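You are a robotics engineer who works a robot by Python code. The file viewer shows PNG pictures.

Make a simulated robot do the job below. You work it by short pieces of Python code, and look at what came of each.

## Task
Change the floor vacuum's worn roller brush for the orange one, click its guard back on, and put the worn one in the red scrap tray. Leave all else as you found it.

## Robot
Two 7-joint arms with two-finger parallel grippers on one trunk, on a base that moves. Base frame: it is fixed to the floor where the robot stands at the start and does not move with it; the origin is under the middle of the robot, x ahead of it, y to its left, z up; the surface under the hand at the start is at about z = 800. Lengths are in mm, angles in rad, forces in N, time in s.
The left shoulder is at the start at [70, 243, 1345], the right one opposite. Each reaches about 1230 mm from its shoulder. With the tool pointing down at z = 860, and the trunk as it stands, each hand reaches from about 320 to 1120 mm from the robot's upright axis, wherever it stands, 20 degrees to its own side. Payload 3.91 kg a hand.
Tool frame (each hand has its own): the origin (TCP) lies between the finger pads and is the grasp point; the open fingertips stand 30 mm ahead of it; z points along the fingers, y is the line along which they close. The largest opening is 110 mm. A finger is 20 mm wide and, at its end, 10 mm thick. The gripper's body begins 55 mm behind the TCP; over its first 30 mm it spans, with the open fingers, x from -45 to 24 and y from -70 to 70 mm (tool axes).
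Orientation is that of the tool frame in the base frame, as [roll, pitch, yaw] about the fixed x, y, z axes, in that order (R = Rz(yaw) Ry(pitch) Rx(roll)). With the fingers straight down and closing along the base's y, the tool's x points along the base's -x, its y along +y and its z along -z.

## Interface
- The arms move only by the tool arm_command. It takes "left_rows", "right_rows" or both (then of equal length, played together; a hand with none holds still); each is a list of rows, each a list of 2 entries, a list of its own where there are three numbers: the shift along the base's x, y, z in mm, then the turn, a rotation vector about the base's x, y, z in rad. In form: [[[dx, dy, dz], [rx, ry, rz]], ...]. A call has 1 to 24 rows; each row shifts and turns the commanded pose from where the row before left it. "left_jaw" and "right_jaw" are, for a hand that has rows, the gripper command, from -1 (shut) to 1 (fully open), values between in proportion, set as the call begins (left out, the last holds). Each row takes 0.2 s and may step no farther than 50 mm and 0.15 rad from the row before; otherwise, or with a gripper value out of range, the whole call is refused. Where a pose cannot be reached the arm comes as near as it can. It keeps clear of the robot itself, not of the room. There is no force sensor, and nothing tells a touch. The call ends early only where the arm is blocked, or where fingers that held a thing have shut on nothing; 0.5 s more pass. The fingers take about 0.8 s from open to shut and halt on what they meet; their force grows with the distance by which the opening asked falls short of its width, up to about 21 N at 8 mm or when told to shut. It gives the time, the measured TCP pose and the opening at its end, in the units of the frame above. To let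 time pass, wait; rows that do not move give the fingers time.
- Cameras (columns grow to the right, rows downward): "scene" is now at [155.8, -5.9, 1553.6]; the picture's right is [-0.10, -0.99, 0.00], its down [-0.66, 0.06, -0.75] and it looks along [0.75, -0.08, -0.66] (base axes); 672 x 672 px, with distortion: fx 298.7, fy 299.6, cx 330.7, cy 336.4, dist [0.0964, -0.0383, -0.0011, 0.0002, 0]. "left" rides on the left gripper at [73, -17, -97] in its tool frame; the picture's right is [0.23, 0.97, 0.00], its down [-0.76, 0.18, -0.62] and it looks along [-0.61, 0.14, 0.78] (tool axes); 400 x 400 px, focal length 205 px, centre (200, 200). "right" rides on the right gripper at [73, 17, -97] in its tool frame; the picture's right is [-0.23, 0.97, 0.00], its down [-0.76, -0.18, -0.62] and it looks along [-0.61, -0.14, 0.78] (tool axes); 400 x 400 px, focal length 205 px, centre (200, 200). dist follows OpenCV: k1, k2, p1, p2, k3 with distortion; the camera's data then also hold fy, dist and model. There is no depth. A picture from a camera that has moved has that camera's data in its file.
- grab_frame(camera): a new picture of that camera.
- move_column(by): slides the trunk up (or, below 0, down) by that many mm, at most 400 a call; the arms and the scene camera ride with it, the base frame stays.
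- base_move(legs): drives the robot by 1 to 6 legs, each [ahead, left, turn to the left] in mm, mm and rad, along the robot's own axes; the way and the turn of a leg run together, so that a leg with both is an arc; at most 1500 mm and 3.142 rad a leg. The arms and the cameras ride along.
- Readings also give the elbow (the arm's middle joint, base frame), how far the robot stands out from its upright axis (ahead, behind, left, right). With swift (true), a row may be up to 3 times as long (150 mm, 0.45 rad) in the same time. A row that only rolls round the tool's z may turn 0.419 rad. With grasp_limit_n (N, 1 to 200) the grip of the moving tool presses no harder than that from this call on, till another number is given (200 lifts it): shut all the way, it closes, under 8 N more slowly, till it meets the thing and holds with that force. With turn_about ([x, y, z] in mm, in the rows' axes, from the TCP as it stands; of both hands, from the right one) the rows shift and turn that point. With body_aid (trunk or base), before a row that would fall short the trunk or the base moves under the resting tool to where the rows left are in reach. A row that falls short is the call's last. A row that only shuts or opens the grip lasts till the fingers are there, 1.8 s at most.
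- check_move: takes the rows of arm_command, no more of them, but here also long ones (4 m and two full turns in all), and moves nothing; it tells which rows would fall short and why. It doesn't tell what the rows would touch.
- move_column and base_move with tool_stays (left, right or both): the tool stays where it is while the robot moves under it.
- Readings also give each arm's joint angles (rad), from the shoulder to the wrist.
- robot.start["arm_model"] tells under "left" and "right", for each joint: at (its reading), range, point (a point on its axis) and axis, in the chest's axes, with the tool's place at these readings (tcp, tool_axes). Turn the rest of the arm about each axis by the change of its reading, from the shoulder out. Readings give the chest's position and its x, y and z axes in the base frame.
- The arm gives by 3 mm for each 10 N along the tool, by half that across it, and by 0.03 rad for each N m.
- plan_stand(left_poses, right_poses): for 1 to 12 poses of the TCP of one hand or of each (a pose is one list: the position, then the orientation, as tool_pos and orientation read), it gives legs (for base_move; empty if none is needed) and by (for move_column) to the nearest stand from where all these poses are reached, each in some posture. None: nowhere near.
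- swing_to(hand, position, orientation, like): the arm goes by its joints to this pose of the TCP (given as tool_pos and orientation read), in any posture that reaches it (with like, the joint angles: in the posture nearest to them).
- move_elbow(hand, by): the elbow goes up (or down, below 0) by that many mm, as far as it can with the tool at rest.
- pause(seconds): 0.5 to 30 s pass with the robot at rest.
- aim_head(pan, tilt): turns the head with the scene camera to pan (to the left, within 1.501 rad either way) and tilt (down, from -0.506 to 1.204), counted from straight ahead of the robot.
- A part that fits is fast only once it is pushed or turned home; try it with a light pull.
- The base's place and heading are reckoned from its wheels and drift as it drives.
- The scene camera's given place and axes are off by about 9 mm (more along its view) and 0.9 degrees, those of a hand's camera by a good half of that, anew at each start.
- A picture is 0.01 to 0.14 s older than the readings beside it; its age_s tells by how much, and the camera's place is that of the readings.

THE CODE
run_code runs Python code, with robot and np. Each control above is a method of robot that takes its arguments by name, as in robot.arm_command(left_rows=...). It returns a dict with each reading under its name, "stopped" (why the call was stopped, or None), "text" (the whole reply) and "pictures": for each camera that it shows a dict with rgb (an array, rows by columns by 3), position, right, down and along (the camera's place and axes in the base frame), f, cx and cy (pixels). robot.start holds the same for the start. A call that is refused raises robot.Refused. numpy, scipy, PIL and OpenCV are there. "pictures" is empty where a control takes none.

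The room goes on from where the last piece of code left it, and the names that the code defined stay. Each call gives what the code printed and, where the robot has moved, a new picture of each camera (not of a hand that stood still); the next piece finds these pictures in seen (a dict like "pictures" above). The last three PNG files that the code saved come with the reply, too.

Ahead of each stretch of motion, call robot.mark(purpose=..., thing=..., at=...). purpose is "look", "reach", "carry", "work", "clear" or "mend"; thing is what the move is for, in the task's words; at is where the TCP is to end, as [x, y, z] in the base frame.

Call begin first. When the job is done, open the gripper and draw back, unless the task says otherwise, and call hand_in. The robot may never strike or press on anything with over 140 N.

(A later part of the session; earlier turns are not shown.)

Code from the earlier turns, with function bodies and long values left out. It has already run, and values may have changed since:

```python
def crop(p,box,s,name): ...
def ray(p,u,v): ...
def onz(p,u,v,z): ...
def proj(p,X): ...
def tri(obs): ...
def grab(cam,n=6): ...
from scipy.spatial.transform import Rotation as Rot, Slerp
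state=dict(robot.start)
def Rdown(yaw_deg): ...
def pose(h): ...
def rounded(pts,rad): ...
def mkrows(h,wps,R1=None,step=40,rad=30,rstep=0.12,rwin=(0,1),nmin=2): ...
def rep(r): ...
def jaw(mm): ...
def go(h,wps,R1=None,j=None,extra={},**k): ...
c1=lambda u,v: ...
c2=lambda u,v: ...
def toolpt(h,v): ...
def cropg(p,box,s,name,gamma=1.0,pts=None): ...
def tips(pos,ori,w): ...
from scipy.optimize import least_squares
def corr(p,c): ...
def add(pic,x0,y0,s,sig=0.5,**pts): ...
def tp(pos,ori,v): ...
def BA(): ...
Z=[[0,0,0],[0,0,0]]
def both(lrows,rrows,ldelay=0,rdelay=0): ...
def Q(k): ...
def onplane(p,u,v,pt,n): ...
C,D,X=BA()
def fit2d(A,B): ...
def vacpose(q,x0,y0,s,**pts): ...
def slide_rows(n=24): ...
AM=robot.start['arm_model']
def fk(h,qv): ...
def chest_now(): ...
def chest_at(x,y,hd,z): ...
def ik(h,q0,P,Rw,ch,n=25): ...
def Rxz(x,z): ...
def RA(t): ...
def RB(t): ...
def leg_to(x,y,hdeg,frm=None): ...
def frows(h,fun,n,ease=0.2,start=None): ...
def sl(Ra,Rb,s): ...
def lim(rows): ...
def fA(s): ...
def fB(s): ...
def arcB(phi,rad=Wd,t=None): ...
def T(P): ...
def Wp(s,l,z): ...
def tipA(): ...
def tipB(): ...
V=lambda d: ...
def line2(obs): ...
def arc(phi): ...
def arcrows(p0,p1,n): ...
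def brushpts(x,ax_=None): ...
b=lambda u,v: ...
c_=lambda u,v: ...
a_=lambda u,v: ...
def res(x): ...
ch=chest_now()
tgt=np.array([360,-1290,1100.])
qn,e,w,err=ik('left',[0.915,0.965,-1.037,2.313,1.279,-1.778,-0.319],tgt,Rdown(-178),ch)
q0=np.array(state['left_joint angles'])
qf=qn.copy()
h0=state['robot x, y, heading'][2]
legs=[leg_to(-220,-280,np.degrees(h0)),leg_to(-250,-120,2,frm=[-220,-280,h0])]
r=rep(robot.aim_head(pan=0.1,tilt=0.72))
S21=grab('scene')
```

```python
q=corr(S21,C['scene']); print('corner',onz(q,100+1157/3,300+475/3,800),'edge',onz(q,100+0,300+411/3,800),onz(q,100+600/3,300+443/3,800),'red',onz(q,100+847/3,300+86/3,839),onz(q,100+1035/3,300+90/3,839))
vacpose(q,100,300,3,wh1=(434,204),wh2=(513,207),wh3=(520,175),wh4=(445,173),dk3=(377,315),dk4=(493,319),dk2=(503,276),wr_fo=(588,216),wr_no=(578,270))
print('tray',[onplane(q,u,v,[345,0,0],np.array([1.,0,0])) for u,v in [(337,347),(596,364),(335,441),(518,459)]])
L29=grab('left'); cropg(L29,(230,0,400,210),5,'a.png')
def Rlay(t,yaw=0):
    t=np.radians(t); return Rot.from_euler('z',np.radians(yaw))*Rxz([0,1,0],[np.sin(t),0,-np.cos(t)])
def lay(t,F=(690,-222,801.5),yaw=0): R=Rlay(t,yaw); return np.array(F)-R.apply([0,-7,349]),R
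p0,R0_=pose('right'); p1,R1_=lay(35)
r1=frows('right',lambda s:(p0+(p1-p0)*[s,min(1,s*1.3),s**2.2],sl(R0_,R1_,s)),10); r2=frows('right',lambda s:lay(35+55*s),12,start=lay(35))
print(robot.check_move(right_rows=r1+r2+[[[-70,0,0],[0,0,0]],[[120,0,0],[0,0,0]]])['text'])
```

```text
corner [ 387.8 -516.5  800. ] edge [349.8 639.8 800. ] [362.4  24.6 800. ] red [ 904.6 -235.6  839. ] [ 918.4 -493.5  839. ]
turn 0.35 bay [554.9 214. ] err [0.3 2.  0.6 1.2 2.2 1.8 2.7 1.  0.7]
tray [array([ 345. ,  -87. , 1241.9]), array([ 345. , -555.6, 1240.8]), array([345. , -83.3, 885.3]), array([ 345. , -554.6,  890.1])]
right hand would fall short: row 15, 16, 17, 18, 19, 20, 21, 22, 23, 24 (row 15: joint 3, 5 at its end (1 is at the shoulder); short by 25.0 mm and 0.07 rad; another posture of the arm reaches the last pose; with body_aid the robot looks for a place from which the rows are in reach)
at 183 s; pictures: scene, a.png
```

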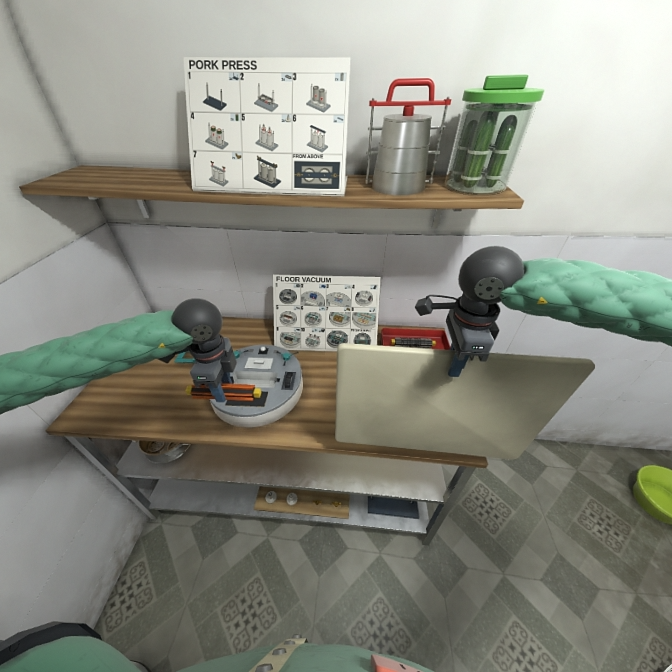

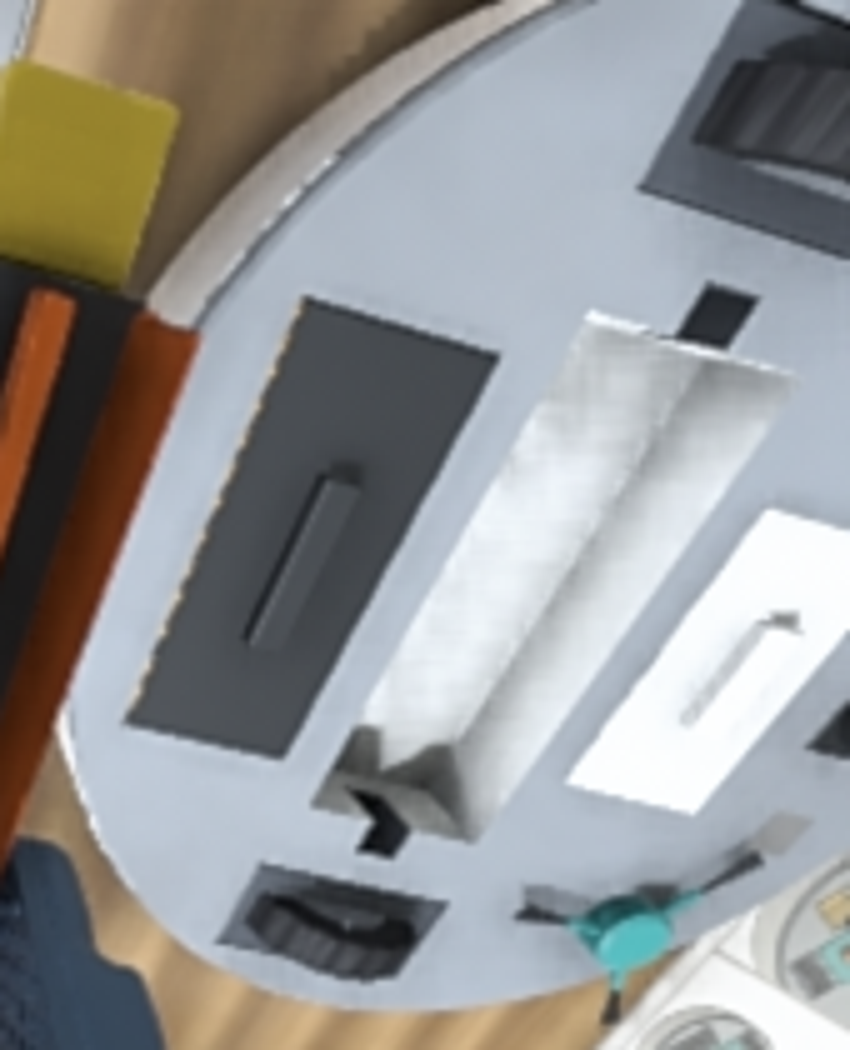

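```python
thv,Mv,tv=vacpose(corr(L29,C['left']),230,0,5,dk3=(303,297),dk1=(500,355),dk2=(286,759),dk4=(125,722),b_nl=(590,311),b_fl=(797,376),b_nr=(309,807),wh1=(768,509),wh2=(567,782),wh3=(696,813),wl_ni=(637,187))
Rr=grab('right'); qr=corr(Rr,C['right']); print('table end',onz(qr,226,157,800),onz(qr,398,122,800))
def ik2(h,q0,P,Rw,ch,w=0.02):
    c,A=ch; Pt=A.T@(np.array(P)-c); Rt=A.T@Rw.as_matrix(); lo,hi=np.array(AM[h]['range']).T; q0=np.clip(q0,lo+.11,hi-.11)
    def f(qv):
        p,R,pts,_=fk(h,qv); return np.r_[(p-Pt)/100,3*Rot.from_matrix(Rt@R.T).as_rotvec(),w*(qv-q0)]
    s=least_squares(f,q0,bounds=(lo+.1,hi-.1)); p,R,pts,_=fk(h,s.x); return s.x,A@pts[3]+c,np.linalg.norm(s.fun[:6])
for name,ch in dict(now=chest_now(),low=chest_at(-246,-132,0,1150),low_r=chest_at(-246,-50,-35,1200),r45=chest_at(-200,100,-45,1345),r20=chest_at(-246,-132,-20,1345)).items():
    qv=np.array(state['right_joint angles']); print(name)
    for t in (35,50,65,80,90):
        qv,e,err=ik2('right',qv,*lay(t),ch); print('  ',t,qv.round(2).tolist(),e,round(err,3))
```

```text
turn 0.52 bay [553.6 216.9] err [0.7 0.2 1.2 1.  0.7 2.3 0.5 1.  1.  0.6 0.7]
table end [ 382.6 -515.1  800. ] [ 805.1 -514.2  800. ]
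now
   35 [1.25, 0.7, -1.59, 2.03, -2.5, 1.37, -0.14] [ 239.  -697.  1303.1] 0.0
   50 [1.78, 0.39, -2.47, 2.14, -2.76, 1.23, 0.73] [ 328.6 -559.4 1519.9] 0.124
   65 [1.62, 0.24, -2.47, 2.1, -2.76, 1.59, 0.87] [ 356.9 -479.6 1437.5] 0.836
   80 [1.42, 0.12, -2.47, 1.94, -2.76, 1.87, 1.0] [ 354.4 -415.2 1331.9] 1.472
   90 [1.31, 0.08, -2.47, 1.78, -2.76, 1.91, 1.05] [ 340.5 -393.8 1274.4] 1.889
low
   35 [1.6, 0.7, -1.41, 2.08, -2.06, 1.59, -0.24] [ 259.5 -699.6 1168.1] 0.0
   50 [1.51, 0.75, -1.5, 2.32, -2.46, 1.61, -0.05] [ 243.2 -720.3 1125.4] 0.0
   65 [2.05, 0.46, -2.37, 2.41, -2.76, 1.48, 0.72] [ 277.2 -593.  1355. ] 0.143
   80 [1.92, 0.18, -2.47, 2.39, -2.76, 1.87, 1.01] [ 337.4 -454.1 1305.9] 0.625
   90 [1.83, 0.14, -2.47, 2.3, -2.76, 1.91, 1.03] [ 352.3 -430.1 1259.2] 1.117
low_r
   35 [1.57, 0.13, -1.49, 1.76, -2.08, 1.34, -0.51] [  95.8 -627.1 1203.4] 0.0
   50 [1.45, 0.23, -1.55, 2.02, -2.51, 1.3, -0.3] [  54.7 -667.8 1134.3] 0.0
   65 [2.06, -0.08, -2.28, 2.13, -2.76, 1.1, 0.73] [ 106.6 -512.8 1433.6] 0.33
   80 [2.02, -0.3, -2.42, 2.12, -2.76, 1.43, 1.0] [ 161.6 -411.2 1395.4] 0.965
   90 [1.88, -0.3, -2.44, 2.07, -2.76, 1.59, 1.01] [ 179.8 -424.4 1328.8] 1.468
r45
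   35 [1.4, 0.19, -1.57, 1.75, -2.2, 1.15, -0.7] [   4.1 -544.8 1254.7] 0.0
   50 [1.21, 0.33, -1.58, 1.96, -2.65, 1.04, -0.53] [ -78.4 -569.7 1161.2] 0.0
   65 [-0.01, -0.19, -0.44, 2.0, -2.76, 1.02, -2.09] [-217.7  -59.6  817.6] 0.31
   80 [-0.11, -0.07, -0.49, 1.91, -2.59, 0.55, -2.22] [-305.3  -65.1  806.7] 0.0
   90 [0.01, 0.17, -0.72, 1.75, -2.42, 0.09, -2.16] [-348.7 -192.5  808.2] 0.0
r20
   35 [1.4, 0.3, -1.58, 1.87, -2.32, 1.37, -0.28] [ 183.4 -679.3 1257.2] 0.0
   50 [1.33, 0.35, -1.73, 2.06, -2.76, 1.37, -0.04] [ 156.5 -702.7 1215.2] 0.0
   65 [1.86, -0.14, -2.47, 2.08, -2.76, 1.37, 0.93] [ 256.3 -471.8 1469.9] 0.426
   80 [1.66, -0.21, -2.47, 1.99, -2.76, 1.69, 0.96] [ 275.  -437.9 1363.9] 1.13
   90 [1.54, -0.24, -2.47, 1.88, -2.76, 1.82, 0.98] [ 274.5 -422.3 1298.2] 1.642
at 183 s; pictures: none, as the robot has not moved
```

```python
YW=0.9; F=np.array([681,-216.5,801.5]); Rzz=Rot.from_euler('z',np.radians(YW))
def hook(a,t=50,w=70):
    a=np.radians(a); R=Rlay(t,YW); return F+Rzz.apply([-369*np.cos(a),0,369*np.sin(a)])-R.apply([0,-w/2,-20]),R
for zc in (1440,1300,1200,1100):
    ch=chest_at(-246,-132,0,zc); qv=np.array(state['right_joint angles']); print(zc)
    for P_ in (lay(35,F,YW),lay(50,F,YW),hook(20),hook(-2)):
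        qv,e,err=ik2('right',qv,*P_,ch); print('  ',qv.round(2).tolist(),e,round(err,3))
```

```text
1440
   [1.25, 0.7, -1.59, 2.04, -2.5, 1.37, -0.14] [ 237.9 -698.8 1301.4] 0.0
   [1.79, 0.38, -2.47, 2.16, -2.76, 1.24, 0.73] [ 328.5 -558.8 1520.1] 0.144
   [1.63, 0.33, -2.47, 2.11, -2.76, 1.33, 0.76] [ 343.7 -531.2 1441. ] 0.423
   [1.41, 0.26, -2.47, 1.89, -2.76, 1.32, 0.76] [ 340.2 -495.9 1325. ] 0.751
1300
   [1.42, 0.72, -1.5, 2.11, -2.29, 1.48, -0.18] [ 250.7 -705.3 1235.3] 0.0
   [1.29, 0.75, -1.61, 2.29, -2.75, 1.52, 0.0] [ 226.7 -720.5 1182.1] 0.0
   [1.86, 0.4, -2.47, 2.3, -2.76, 1.32, 0.76] [ 318.1 -568.6 1414.6] 0.052
   [1.62, 0.33, -2.47, 2.15, -2.76, 1.37, 0.78] [ 344.5 -528.4 1296.4] 0.447
1200
   [1.54, 0.71, -1.44, 2.11, -2.13, 1.56, -0.22] [ 256.8 -703.6 1190. ] 0.0
   [1.43, 0.76, -1.53, 2.34, -2.56, 1.58, -0.03] [ 238.4 -722.2 1143.1] 0.0
   [1.31, 0.76, -1.64, 2.39, -2.75, 1.59, 0.06] [ 226.3 -723.5 1089.7] 0.0
   [1.78, 0.37, -2.47, 2.29, -2.76, 1.37, 0.79] [ 330.4 -553.9 1279. ] 0.184
1100
   [1.66, 0.7, -1.37, 2.07, -1.99, 1.62, -0.26] [ 259.6 -696.9 1145.2] 0.0
   [1.57, 0.75, -1.45, 2.34, -2.36, 1.63, -0.07] [ 243.8 -720.3 1105.6] 0.0
   [1.46, 0.75, -1.55, 2.41, -2.53, 1.65, 0.03] [ 241.4 -720.2 1054.6] 0.082
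   [1.61, 0.67, -2.07, 2.4, -2.76, 1.5, 0.38] [ 268.  -688.4 1100.3] 0.001
at 183 s; pictures: none, as the robot has not moved
```

```python
ch=chest_at(-246,-132,0,1150); qv=np.array(state['right_joint angles'])
for P_ in (lay(42,F,YW),hook(25,42,90),hook(-2,42,90)):
    qv,e,err=ik2('right',qv,*P_,ch); print('  ',qv.round(2).tolist(),e,round(err,3))
p0,R0_=pose('right'); p1,R1_=lay(42,F+[0,0,25],YW)
r1=frows('right',lambda s:(p0+(p1-p0)*[s,min(1,s*1.3),s**2.2],sl(R0_,R1_,s)),18)
a=both(mkrows('left',[[343,215,1010]],step=15),r1); ck=robot.check_move(**a)['text']; print(ck,lim(r1))
robot.mark(purpose='mend',thing='fallen cream tray',at=p1.tolist())
if 'every' in ck: r=rep(robot.arm_command(**a)); print(p1,r['right_joint angles'])
S22=grab('scene',4); p,R=pose('right'); cropg(S22,(240,260,540,500),4,'a.png',pts=proj(corr(S22,C['scene']),[p+R.apply([x,7,z]) for x in(-238,238) for z in(-20,349)]))
```

```text
[1.55, 0.74, -1.42, 2.22, -2.23, 1.59, -0.15] [ 249.6 -713.1 1146. ] 0.0
   [1.44, 0.76, -1.51, 2.35, -2.4, 1.61, -0.03] [ 238.5 -722.4 1095. ] 0.0
   [1.22, 0.75, -1.7, 2.33, -2.74, 1.52, 0.07] [ 216.4 -720.6 1001.7] 0.0
every row is in reach (np.float64(18.0), np.float64(0.051))
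t 187.6 stopped None
  left [342.1, 217.4, 1010.7] [-3.14, 0.0, 1.616] 36.8
  right [454.2, -219.4, 1089.6] [2.411, 0.002, 1.591] 14.1
[ 452.7 -220.1 1090.5] [1.232, 0.74, -1.634, 2.166, -2.684, 1.407, -0.037]
at 188 s; pictures: scene, right, left, a.png
```

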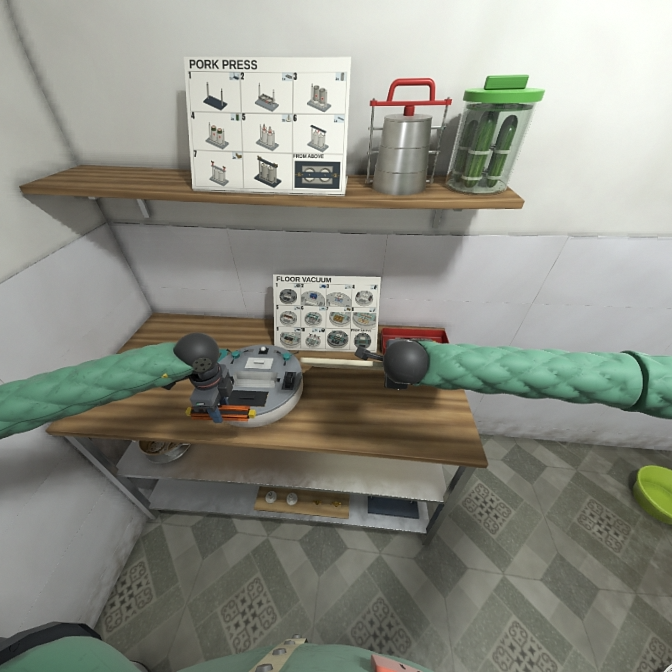

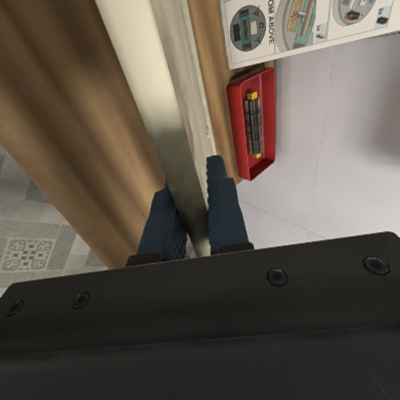

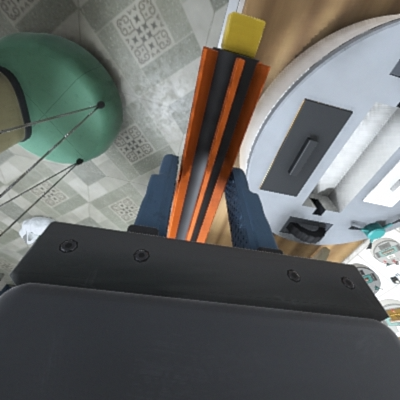

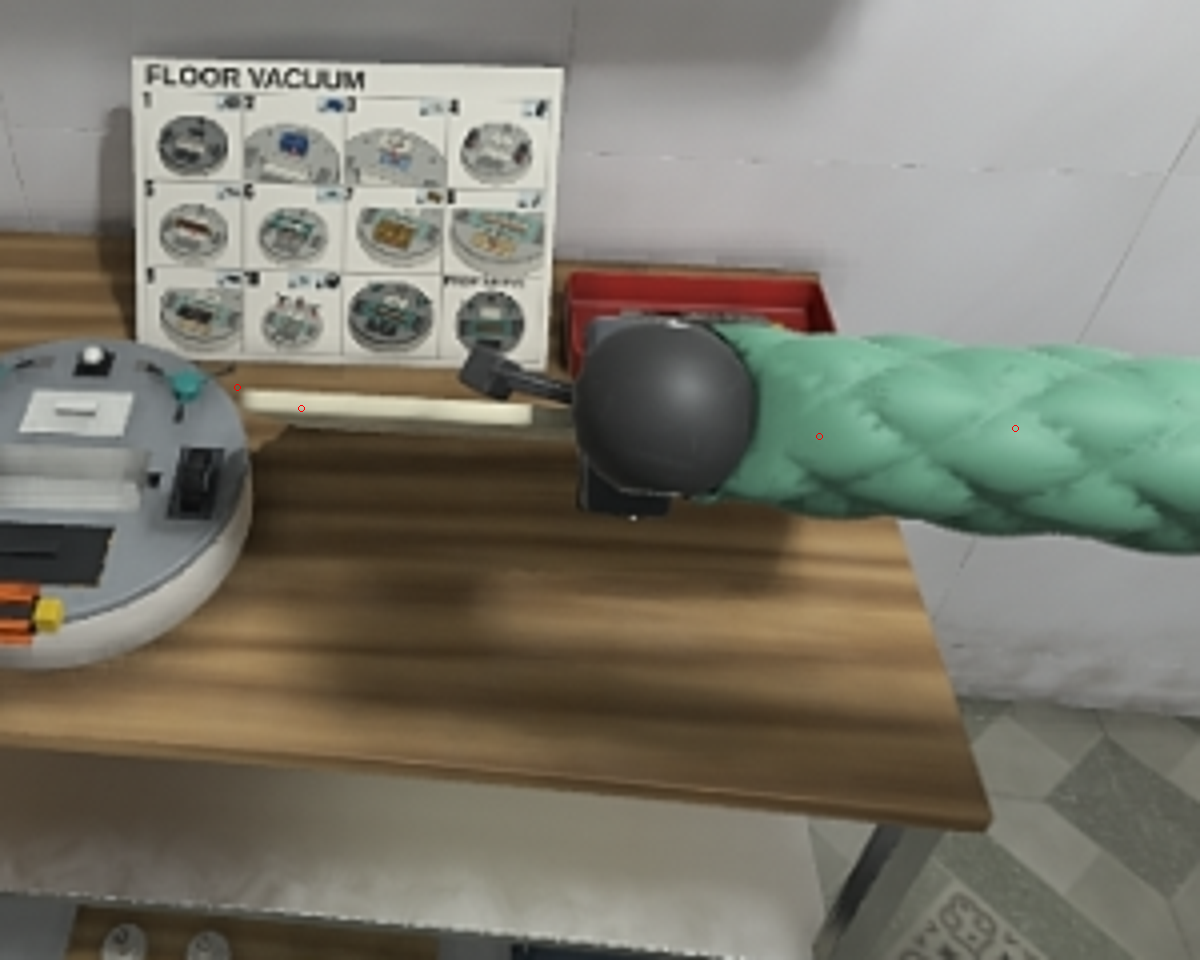

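```python
q=corr(S22,C['scene']); print('front edge',onz(q,240+990/4,260+820/4,800),onz(q,240+500/4,260+775/4,800))
r=rep(robot.move_column(by=-310,tool_stays='both')); print(r['left_elbow'],r['right_elbow'],r['left_joint angles'],r['right_joint angles'],r['chest position'])
if r['stopped'] is None:
    p1,R1_=lay(42,F,YW); r=go('right',[p1],R1_,step=6); print(p1)
S23=grab('scene',4); p,R=pose('right'); cropg(S23,(240,180,540,440),4,'a.png',pts=proj(corr(S23,C['scene']),[p+R.apply([x,-7,z]) for x in(-238,238) for z in(-20,349)]))
print(robot.check_move(right_rows=frows('right',lambda s:hook(45-47*s,42,90),20)+[[[-60,0,0],[0,0,0]]])['text'])
```

```text
front edge [ 368.8 -515.   800. ] [ 362.6 -170.5  800. ]
t 193.0 stopped None
  left [342.3, 217.3, 1011.2] [3.141, 0.0, 1.616] 36.8
  right [452.5, -219.0, 1089.8] [2.405, 0.005, 1.587] 14.1
[52.6, 593.4, 1037.5] [245.4, -710.0, 1151.2] [1.082, 1.152, -0.829, 2.234, -1.555, 1.913, 2.628] [1.6, 0.738, -1.37, 2.234, -2.161, 1.637, -0.166] [-237.1, -128.3, 1130.3]
t 194.5 stopped None
  left [342.5, 217.4, 1010.8] [3.141, 0.0, 1.616] 36.8
  right [452.8, -221.3, 1065.2] [2.41, 0.002, 1.589] 14.1
[ 452.7 -220.1 1065.5]
every row is in reach
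at 195 s; pictures: scene, right, a.png
```

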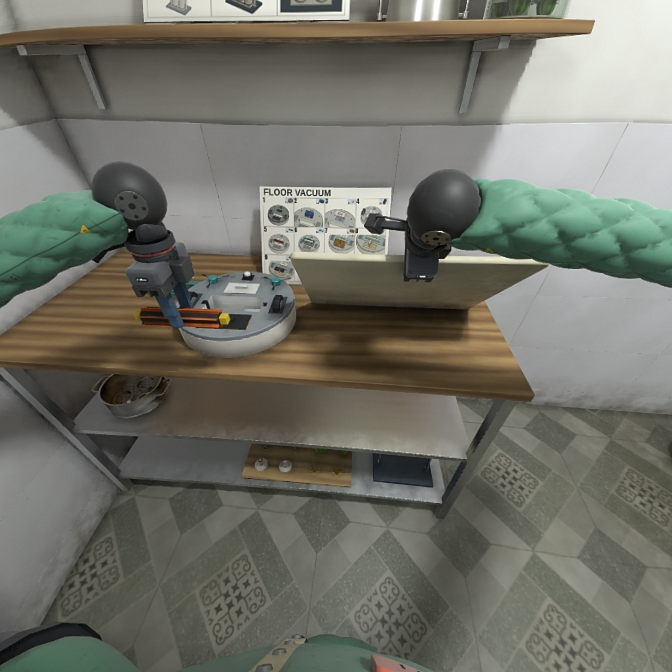

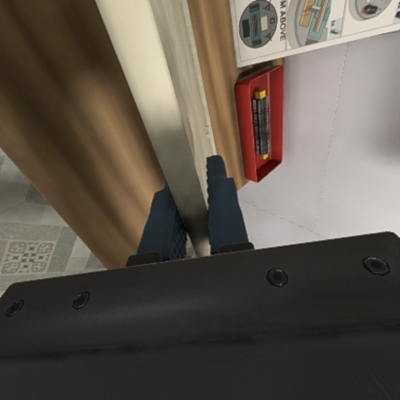

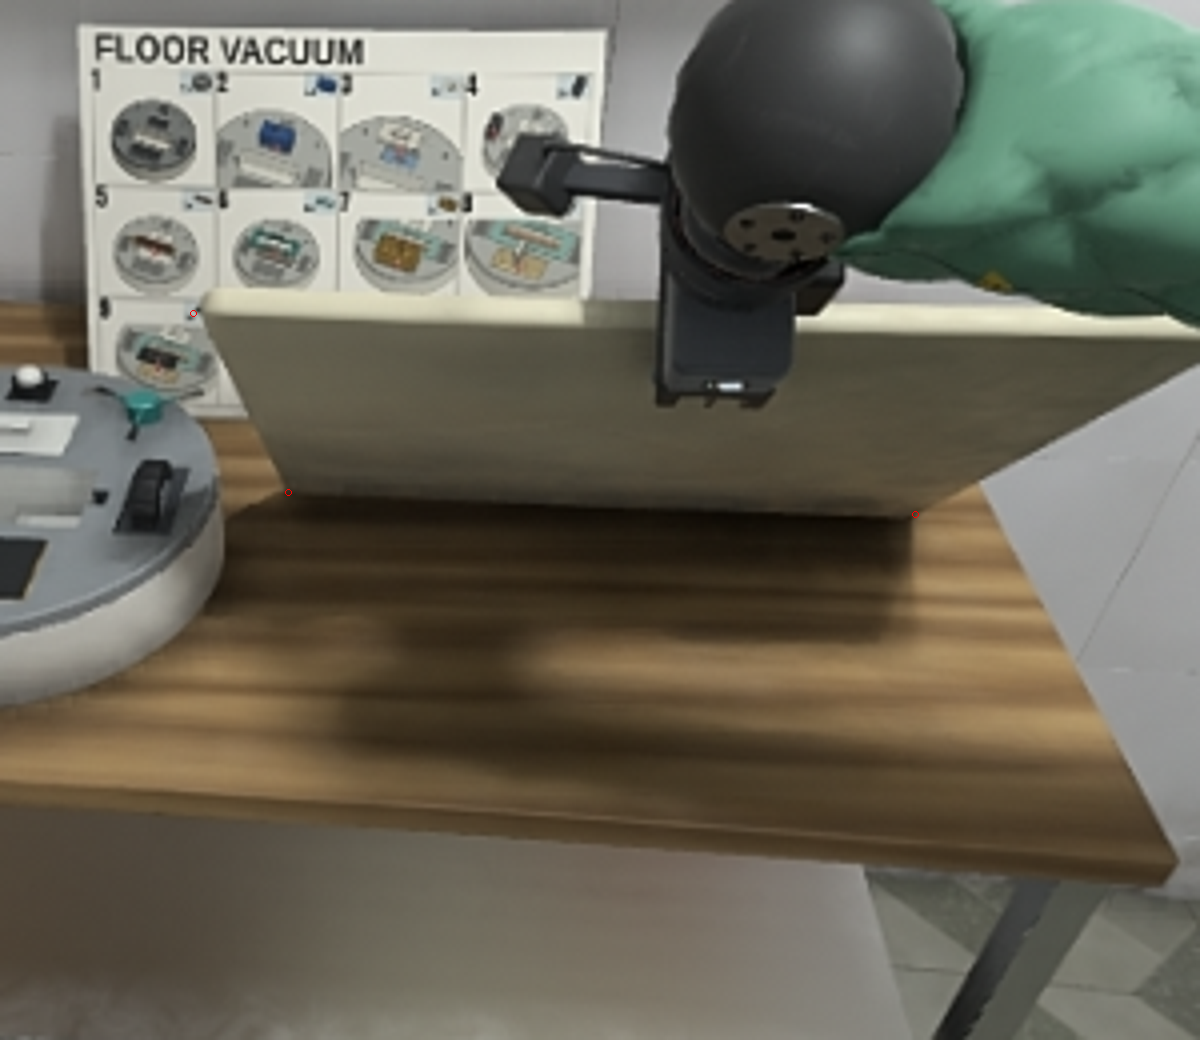

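```python
robot.mark(purpose='mend',thing='fallen cream tray',at=hook(0,42,90)[0].tolist())
r=rep(robot.arm_command(right_rows=[[[0,0,-1.5],[0,0,0]],Z,Z],right_jaw=jaw(90)))
print(hook(42,42,90)[0])
r=rep(robot.arm_command(right_rows=frows('right',lambda s:hook(42-32*s,42,90),15)))
S24=grab('scene',4); cropg(S24,(240,220,580,460),3.5,'a.png'); R22=grab('right',4); p,R=pose('right'); cropg(R22,(0,0,400,290),3,'b.png',gamma=0.8,pts=proj(corr(R22,C['right']),[p+R.apply([x,-45,-20]) for x in(-10,10,40,70)]))
```

```text
t 195.4 stopped None
  left [342.6, 217.4, 1010.7] [-3.14, 0.0, 1.616] 36.8
  right [454.2, -221.1, 1064.2] [2.41, 0.002, 1.591] 90.4
[ 453.6 -220.1 1063.7]
t 198.8 stopped None
  left [342.4, 217.6, 1010.7] [3.141, 0.0, 1.616] 36.8
  right [363.7, -221.6, 880.4] [2.41, -0.005, 1.582] 90.5
at 199 s; pictures: scene, right, a.png, b.png
```

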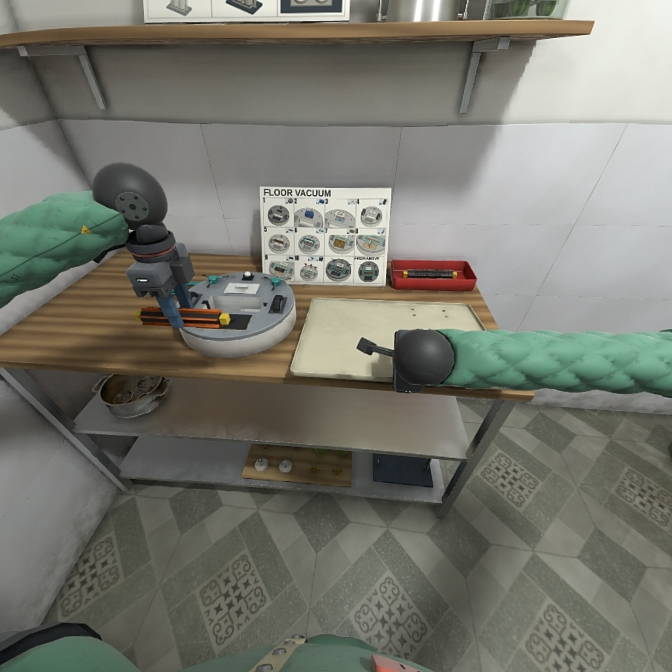

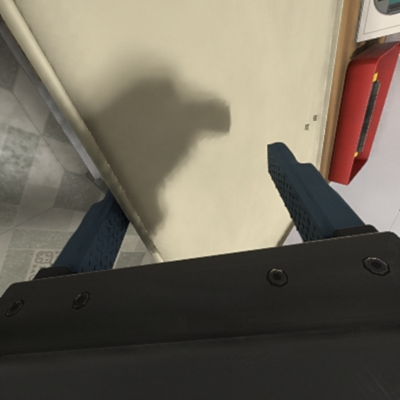

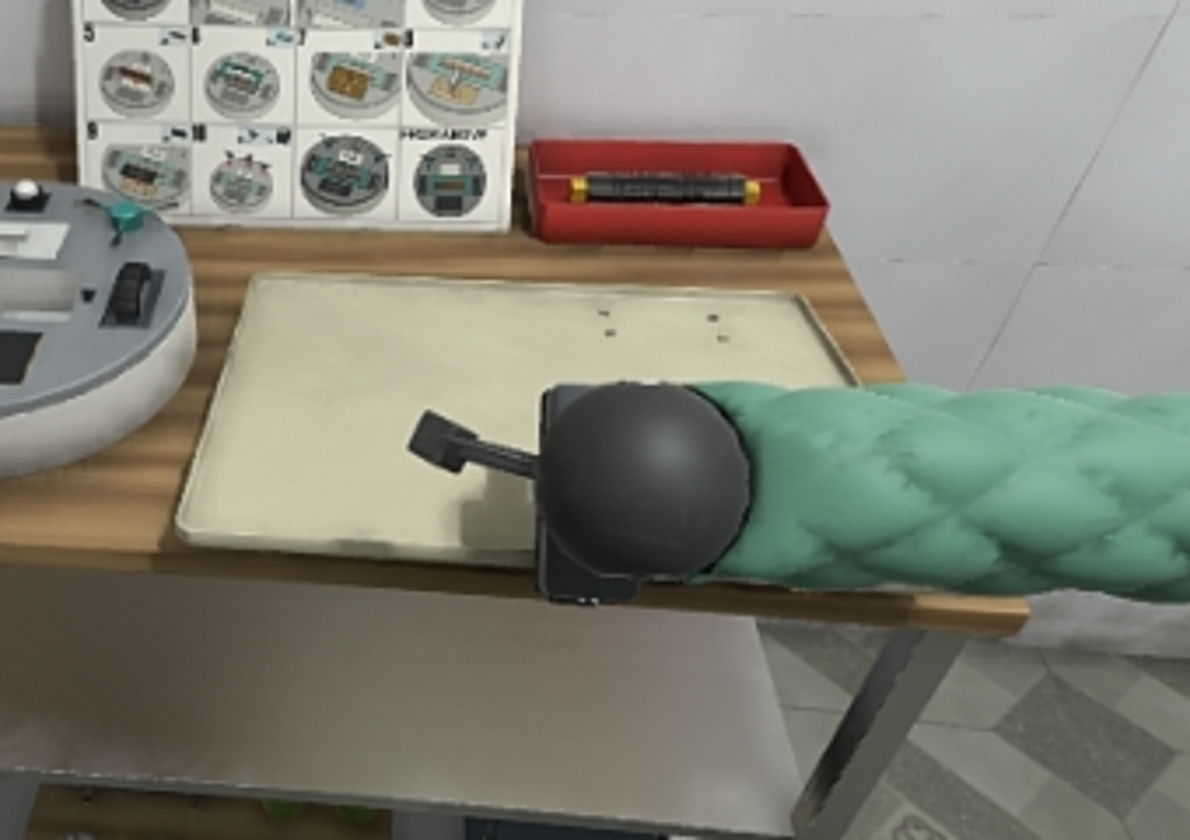

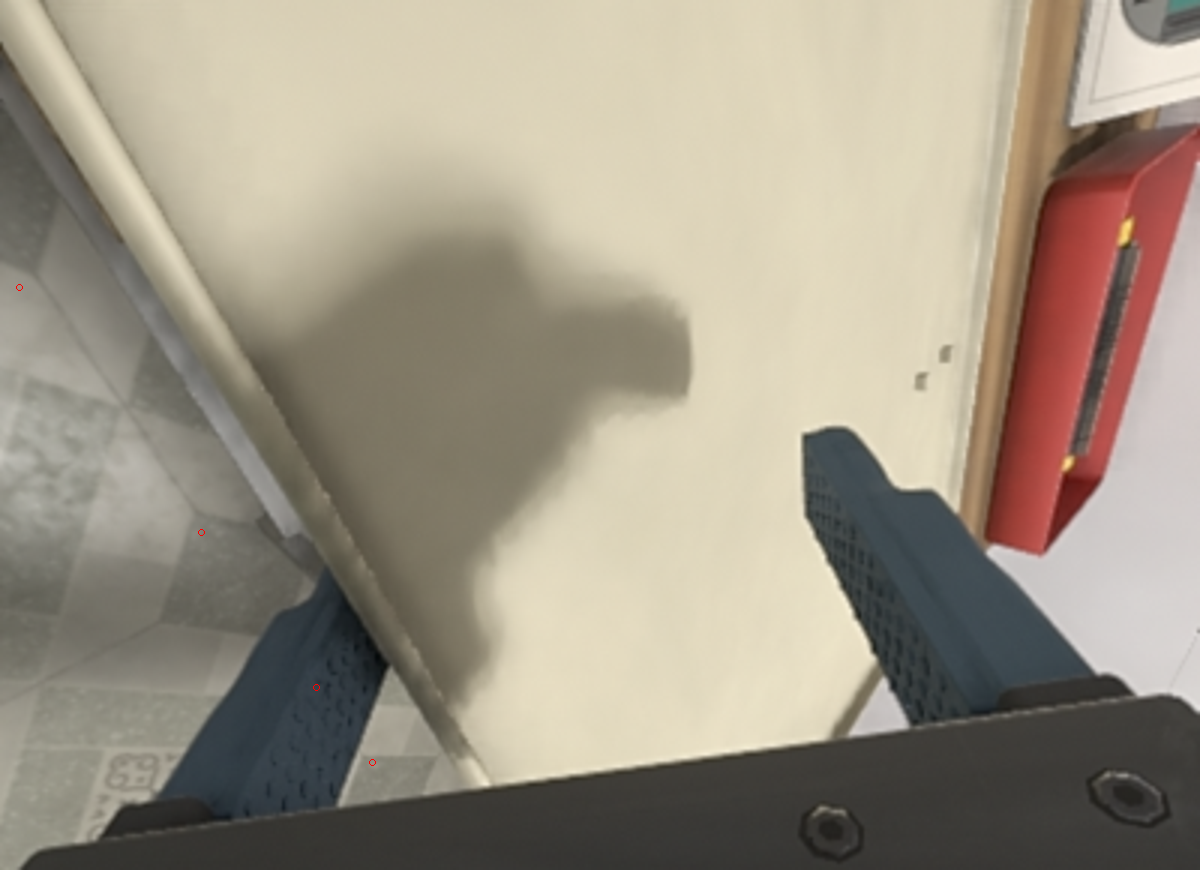

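```python
p,R=pose('right'); cp=onplane(corr(R22,C['right']),352/3,608/3,p+R.apply([0,-45,0]),R.apply([0,1,0])); print(cp,R.inv().apply(cp-p))
r=go('right',[p+[-3,0,800-cp[2]-7]],step=8)
R23=grab('right',4); cropg(R23,(0,0,400,290),3,'b.png',gamma=0.8); S25=grab('scene',4); cropg(S25,(240,220,580,460),3.5,'a.png')
```

```text
[ 329.5 -211.   851. ] [ 10.8 -45.   -0.9]
t 201.1 stopped None
  left [342.5, 217.4, 1010.7] [3.141, 0.0, 1.616] 36.8
  right [360.8, -222.3, 823.7] [2.41, -0.007, 1.582] 89.8
at 201 s; pictures: scene, right, b.png, a.png
```

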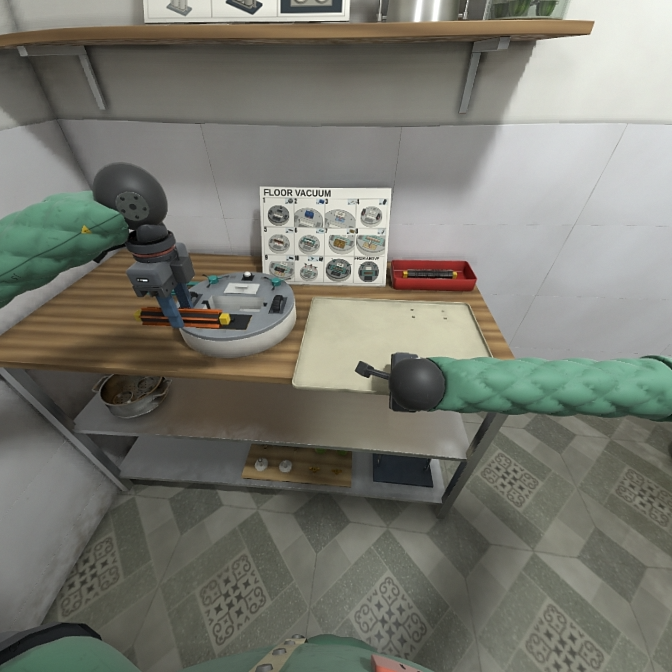

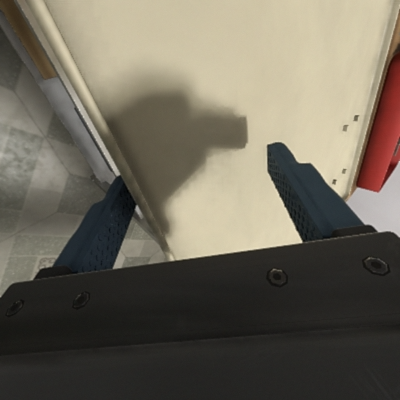

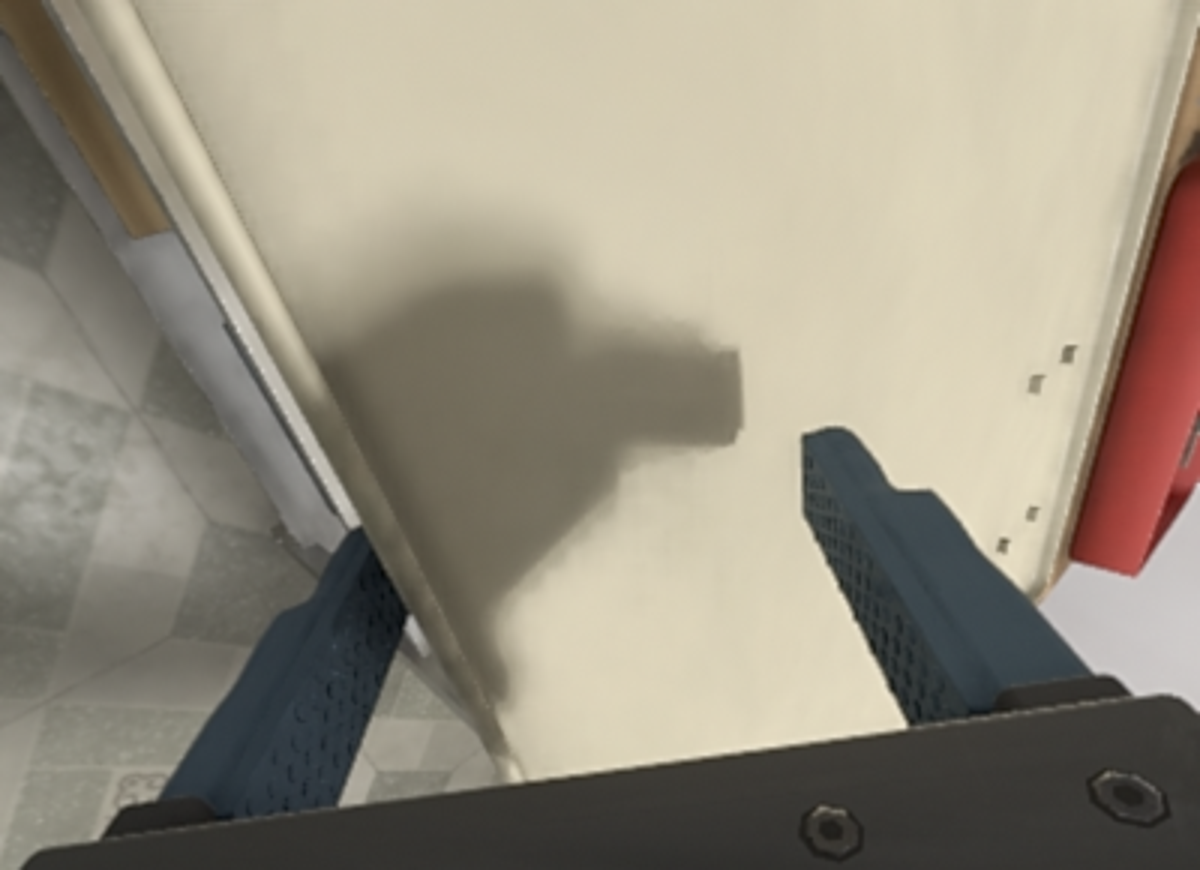

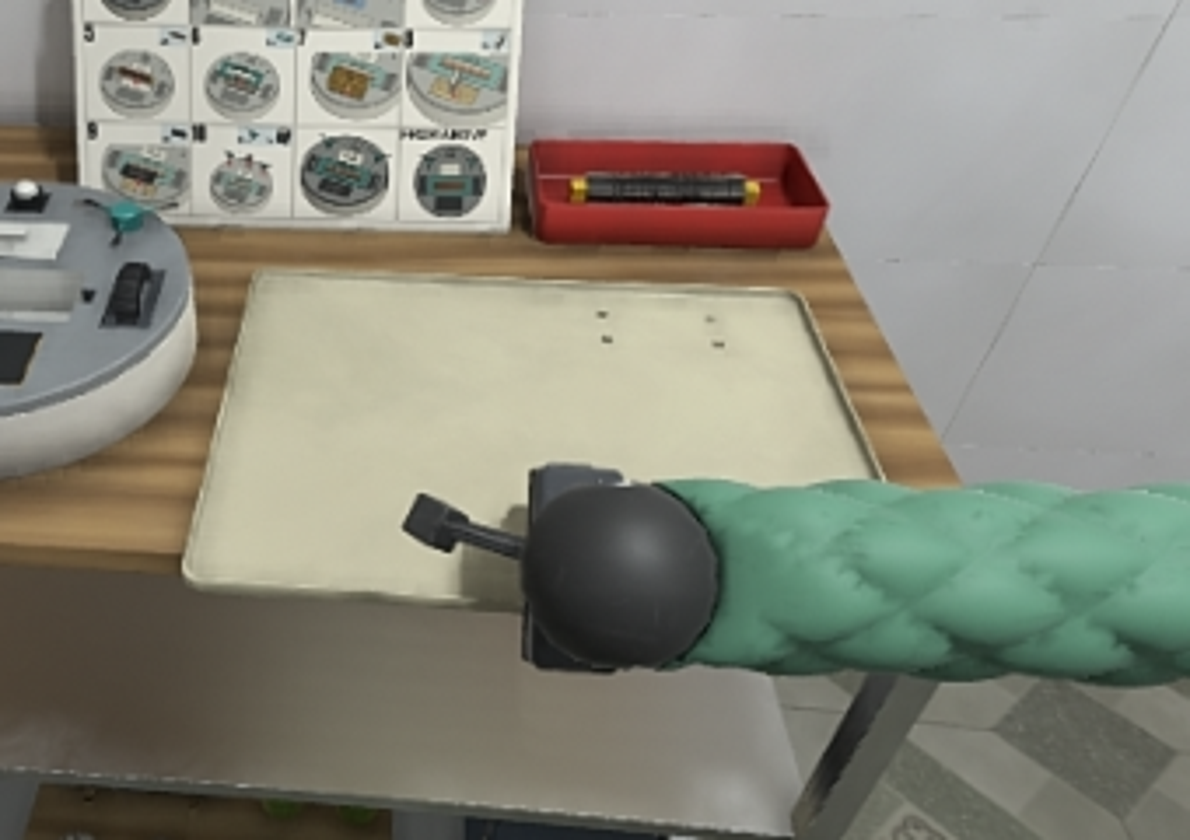

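```python
q=corr(S25,C['scene']); Kc=[onz(q,240+u/3.5,220+v/3.5,814) for u,v in [(180,580),(254,267),(798,289)]]; print(Kc)
qs=Q('S0'); TR0=np.array([onz(qs,u,v,814) for u,v in [(311.5,522),(305.5,388.5),(452,377),(520.5,500.5)]])
dth=np.radians(0.91); Md=np.array([[np.cos(dth),-np.sin(dth)],[np.sin(dth),np.cos(dth)]]); goal=(TR0[:,:2]-[567.7,210])@Md.T+[553.6,216.9]; print(goal)
print('rim',onz(corr(R23,C['right']),418/3,570/3,814))
p,R=pose('right'); tip=p+R.apply([0,-45,31.5]); print(tip)
yc=-216; off=p-tip
rows=mkrows('right',[np.array([318,yc,tip[2]])+off,np.array([318,yc,810])+off,np.array([382,yc,810])+off],step=9,rad=6); ck=robot.check_move(right_rows=rows)['text']; print(len(rows),ck)
robot.mark(purpose='mend',thing='fallen cream tray',at=(np.array([382,yc,810])+off).tolist())
if 'every' in ck: r=rep(robot.arm_command(right_rows=rows))
S26=grab('scene',4); cropg(S26,(240,220,580,460),3.5,'a.png',pts=proj(corr(S26,C['scene']),np.c_[goal,[814]*4]))
```

```text
[array([330.4,  15.6, 814. ]), array([694.8,  20.7, 814. ]), array([ 699.1, -453.2,  814. ])]
[[ 384.7   20.1]
 [ 753.    27.5]
 [ 761.6 -447.4]
 [ 394.4 -453.6]]
rim [ 334.6 -199.9  814. ]
[ 348.4 -222.1  770.2]
17 every row is in reach
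t 205.0 stopped None
  left [342.4, 217.4, 1010.8] [3.141, 0.0, 1.616] 36.8
  right [395.4, -214.9, 864.5] [2.413, -0.008, 1.581] 90.0
at 205 s; pictures: scene, right, a.png
```

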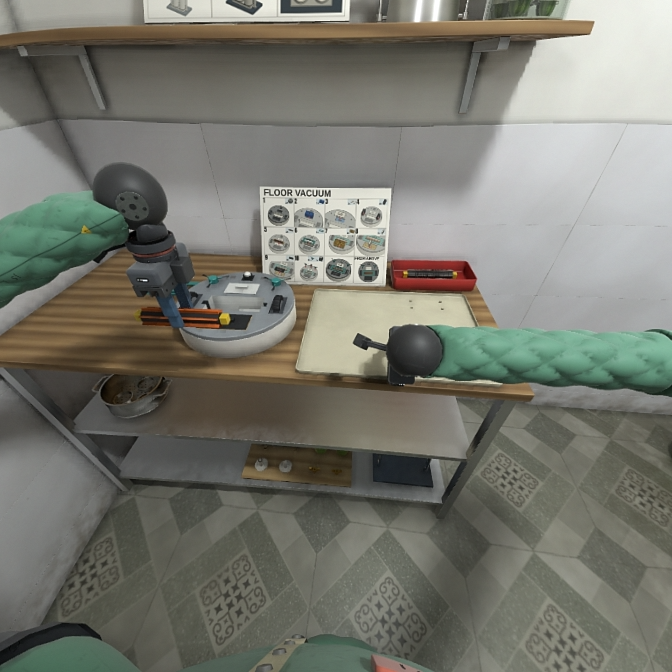

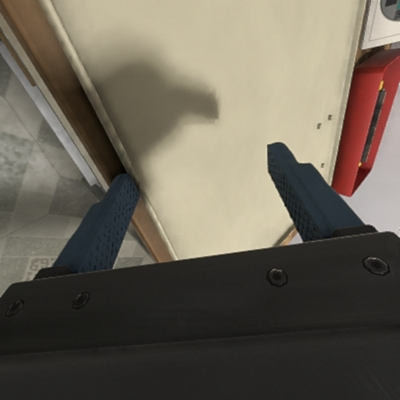

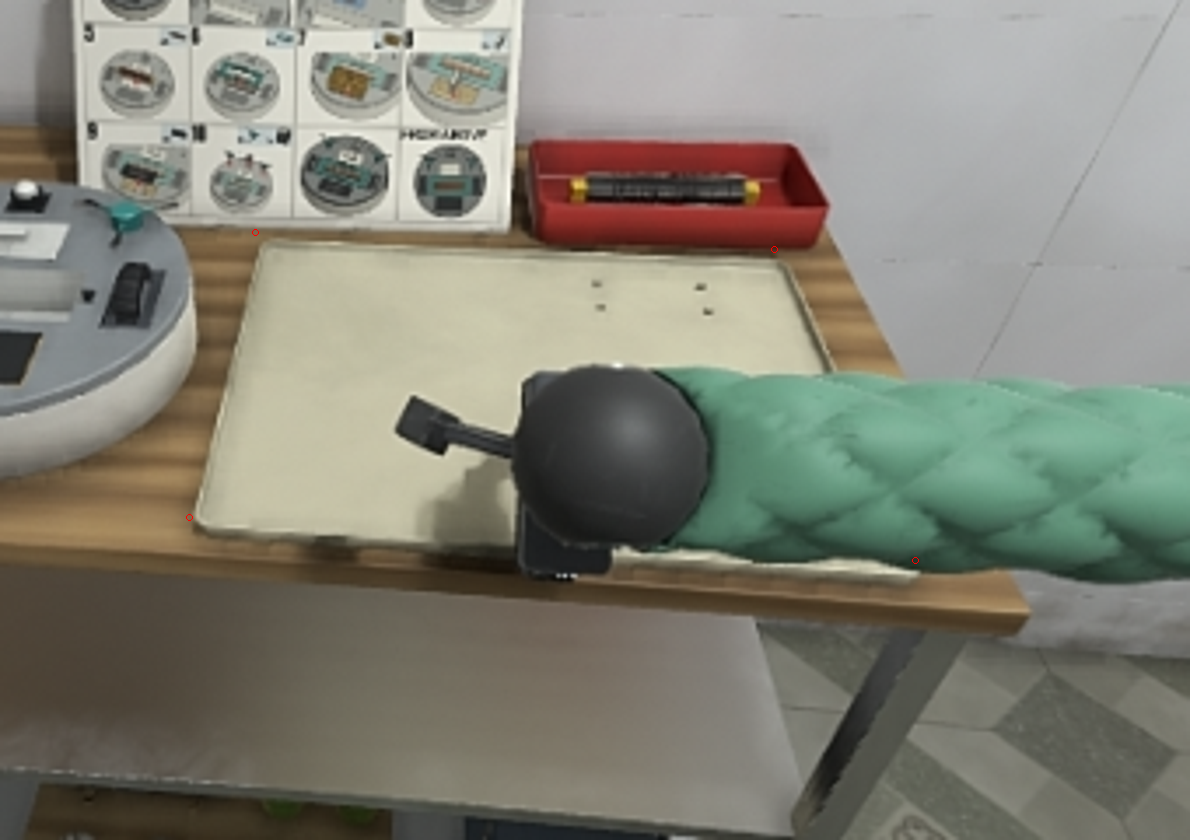

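```python
robot.mark(purpose='clear',thing='fallen cream tray',at=[380,-300,960])
p,R=pose('right')
r=go('right',[p+[-25,0,25],[380,-300,960]],Rdown(-90),step=25,rad=20,rwin=(0.2,1))
robot.mark(purpose='carry',thing='orange roller brush',at=[553.6,217,960])
r=rep(robot.move_column(by=170,tool_stays='left'))
r=rep(robot.base_move(legs=[leg_to(-90,-90,0)])); print(r['text'])
```

```text
t 207.6 stopped None
  left [342.4, 217.4, 1010.8] [3.141, 0.0, 1.616] 36.8
  right [378.0, -299.4, 959.7] [3.135, 0.001, 1.575] 89.8
t 210.6 stopped None
  left [342.0, 216.1, 1010.4] [3.141, 0.0, 1.616] 36.8
  right [378.6, -300.2, 1129.1] [3.135, 0.001, 1.575] 89.8
t 212.8 stopped None
  left [495.7, 260.9, 1012.3] [3.139, 0.0, 1.621] 36.8
  right [533.3, -255.2, 1129.4] [3.134, -0.001, 1.579] 89.8
t: 212.8
left_tool_pos: [495.7, 260.9, 1012.3]
left_orientation: [3.139, 0.0, 1.621]
left_opening: 36.8
left_joint angles: [0.853, 1.182, -0.951, 2.231, -1.813, 1.674, 2.571]
left_elbow: [169.3, 643.6, 1161.7]
right_tool_pos: [533.3, -255.2, 1129.4]
right_orientation: [3.134, -0.001, 1.579]
right_opening: 89.8
right_joint angles: [1.464, 0.881, -1.393, 2.182, -1.587, 1.682, -0.283]
right_elbow: [355.3, -724.0, 1268.3]
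trunk travel left (down, up): [-744.0, 196.0]
robot x, y, heading: [-89.3, -90.1, -0.0]
stands out: [683.0, 270.0, 825.0, 720.0]
chest position: [-79.3, -87.7, 1297.7]
chest axes: [[1.0, 0.0023, -0.0072], [-0.0023, 1.0, -0.0009], [0.0072, 0.0009, 1.0]]
head pan, tilt: [0.101, 0.719]
at 213 s; pictures: scene, right, left
```

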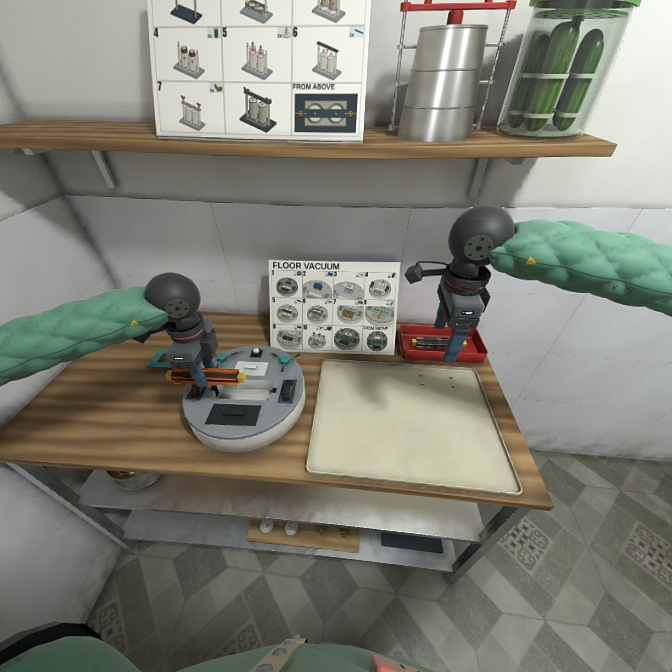

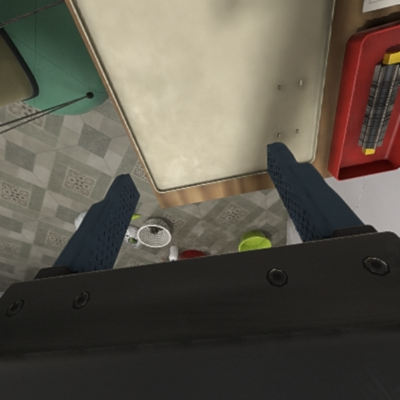

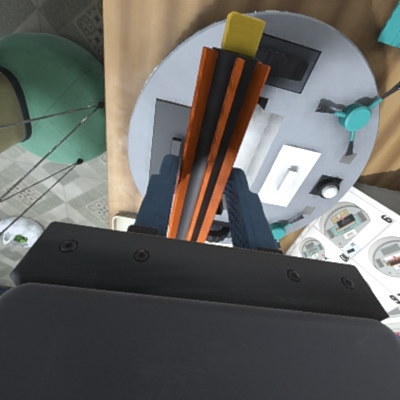

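```python
L30=grab('left',8); S27=grab('scene',8); PL30=pose('left')
cropg(L30,(190,0,290,90),10,'a.png',gamma=0.7); cropg(L30,(140,20,350,250),5,'b.png',gamma=0.8); cropg(S27,(155,340,305,440),8,'c.png',gamma=0.8)
```

```text
at 213 s; pictures: a.png, b.png, c.png
```

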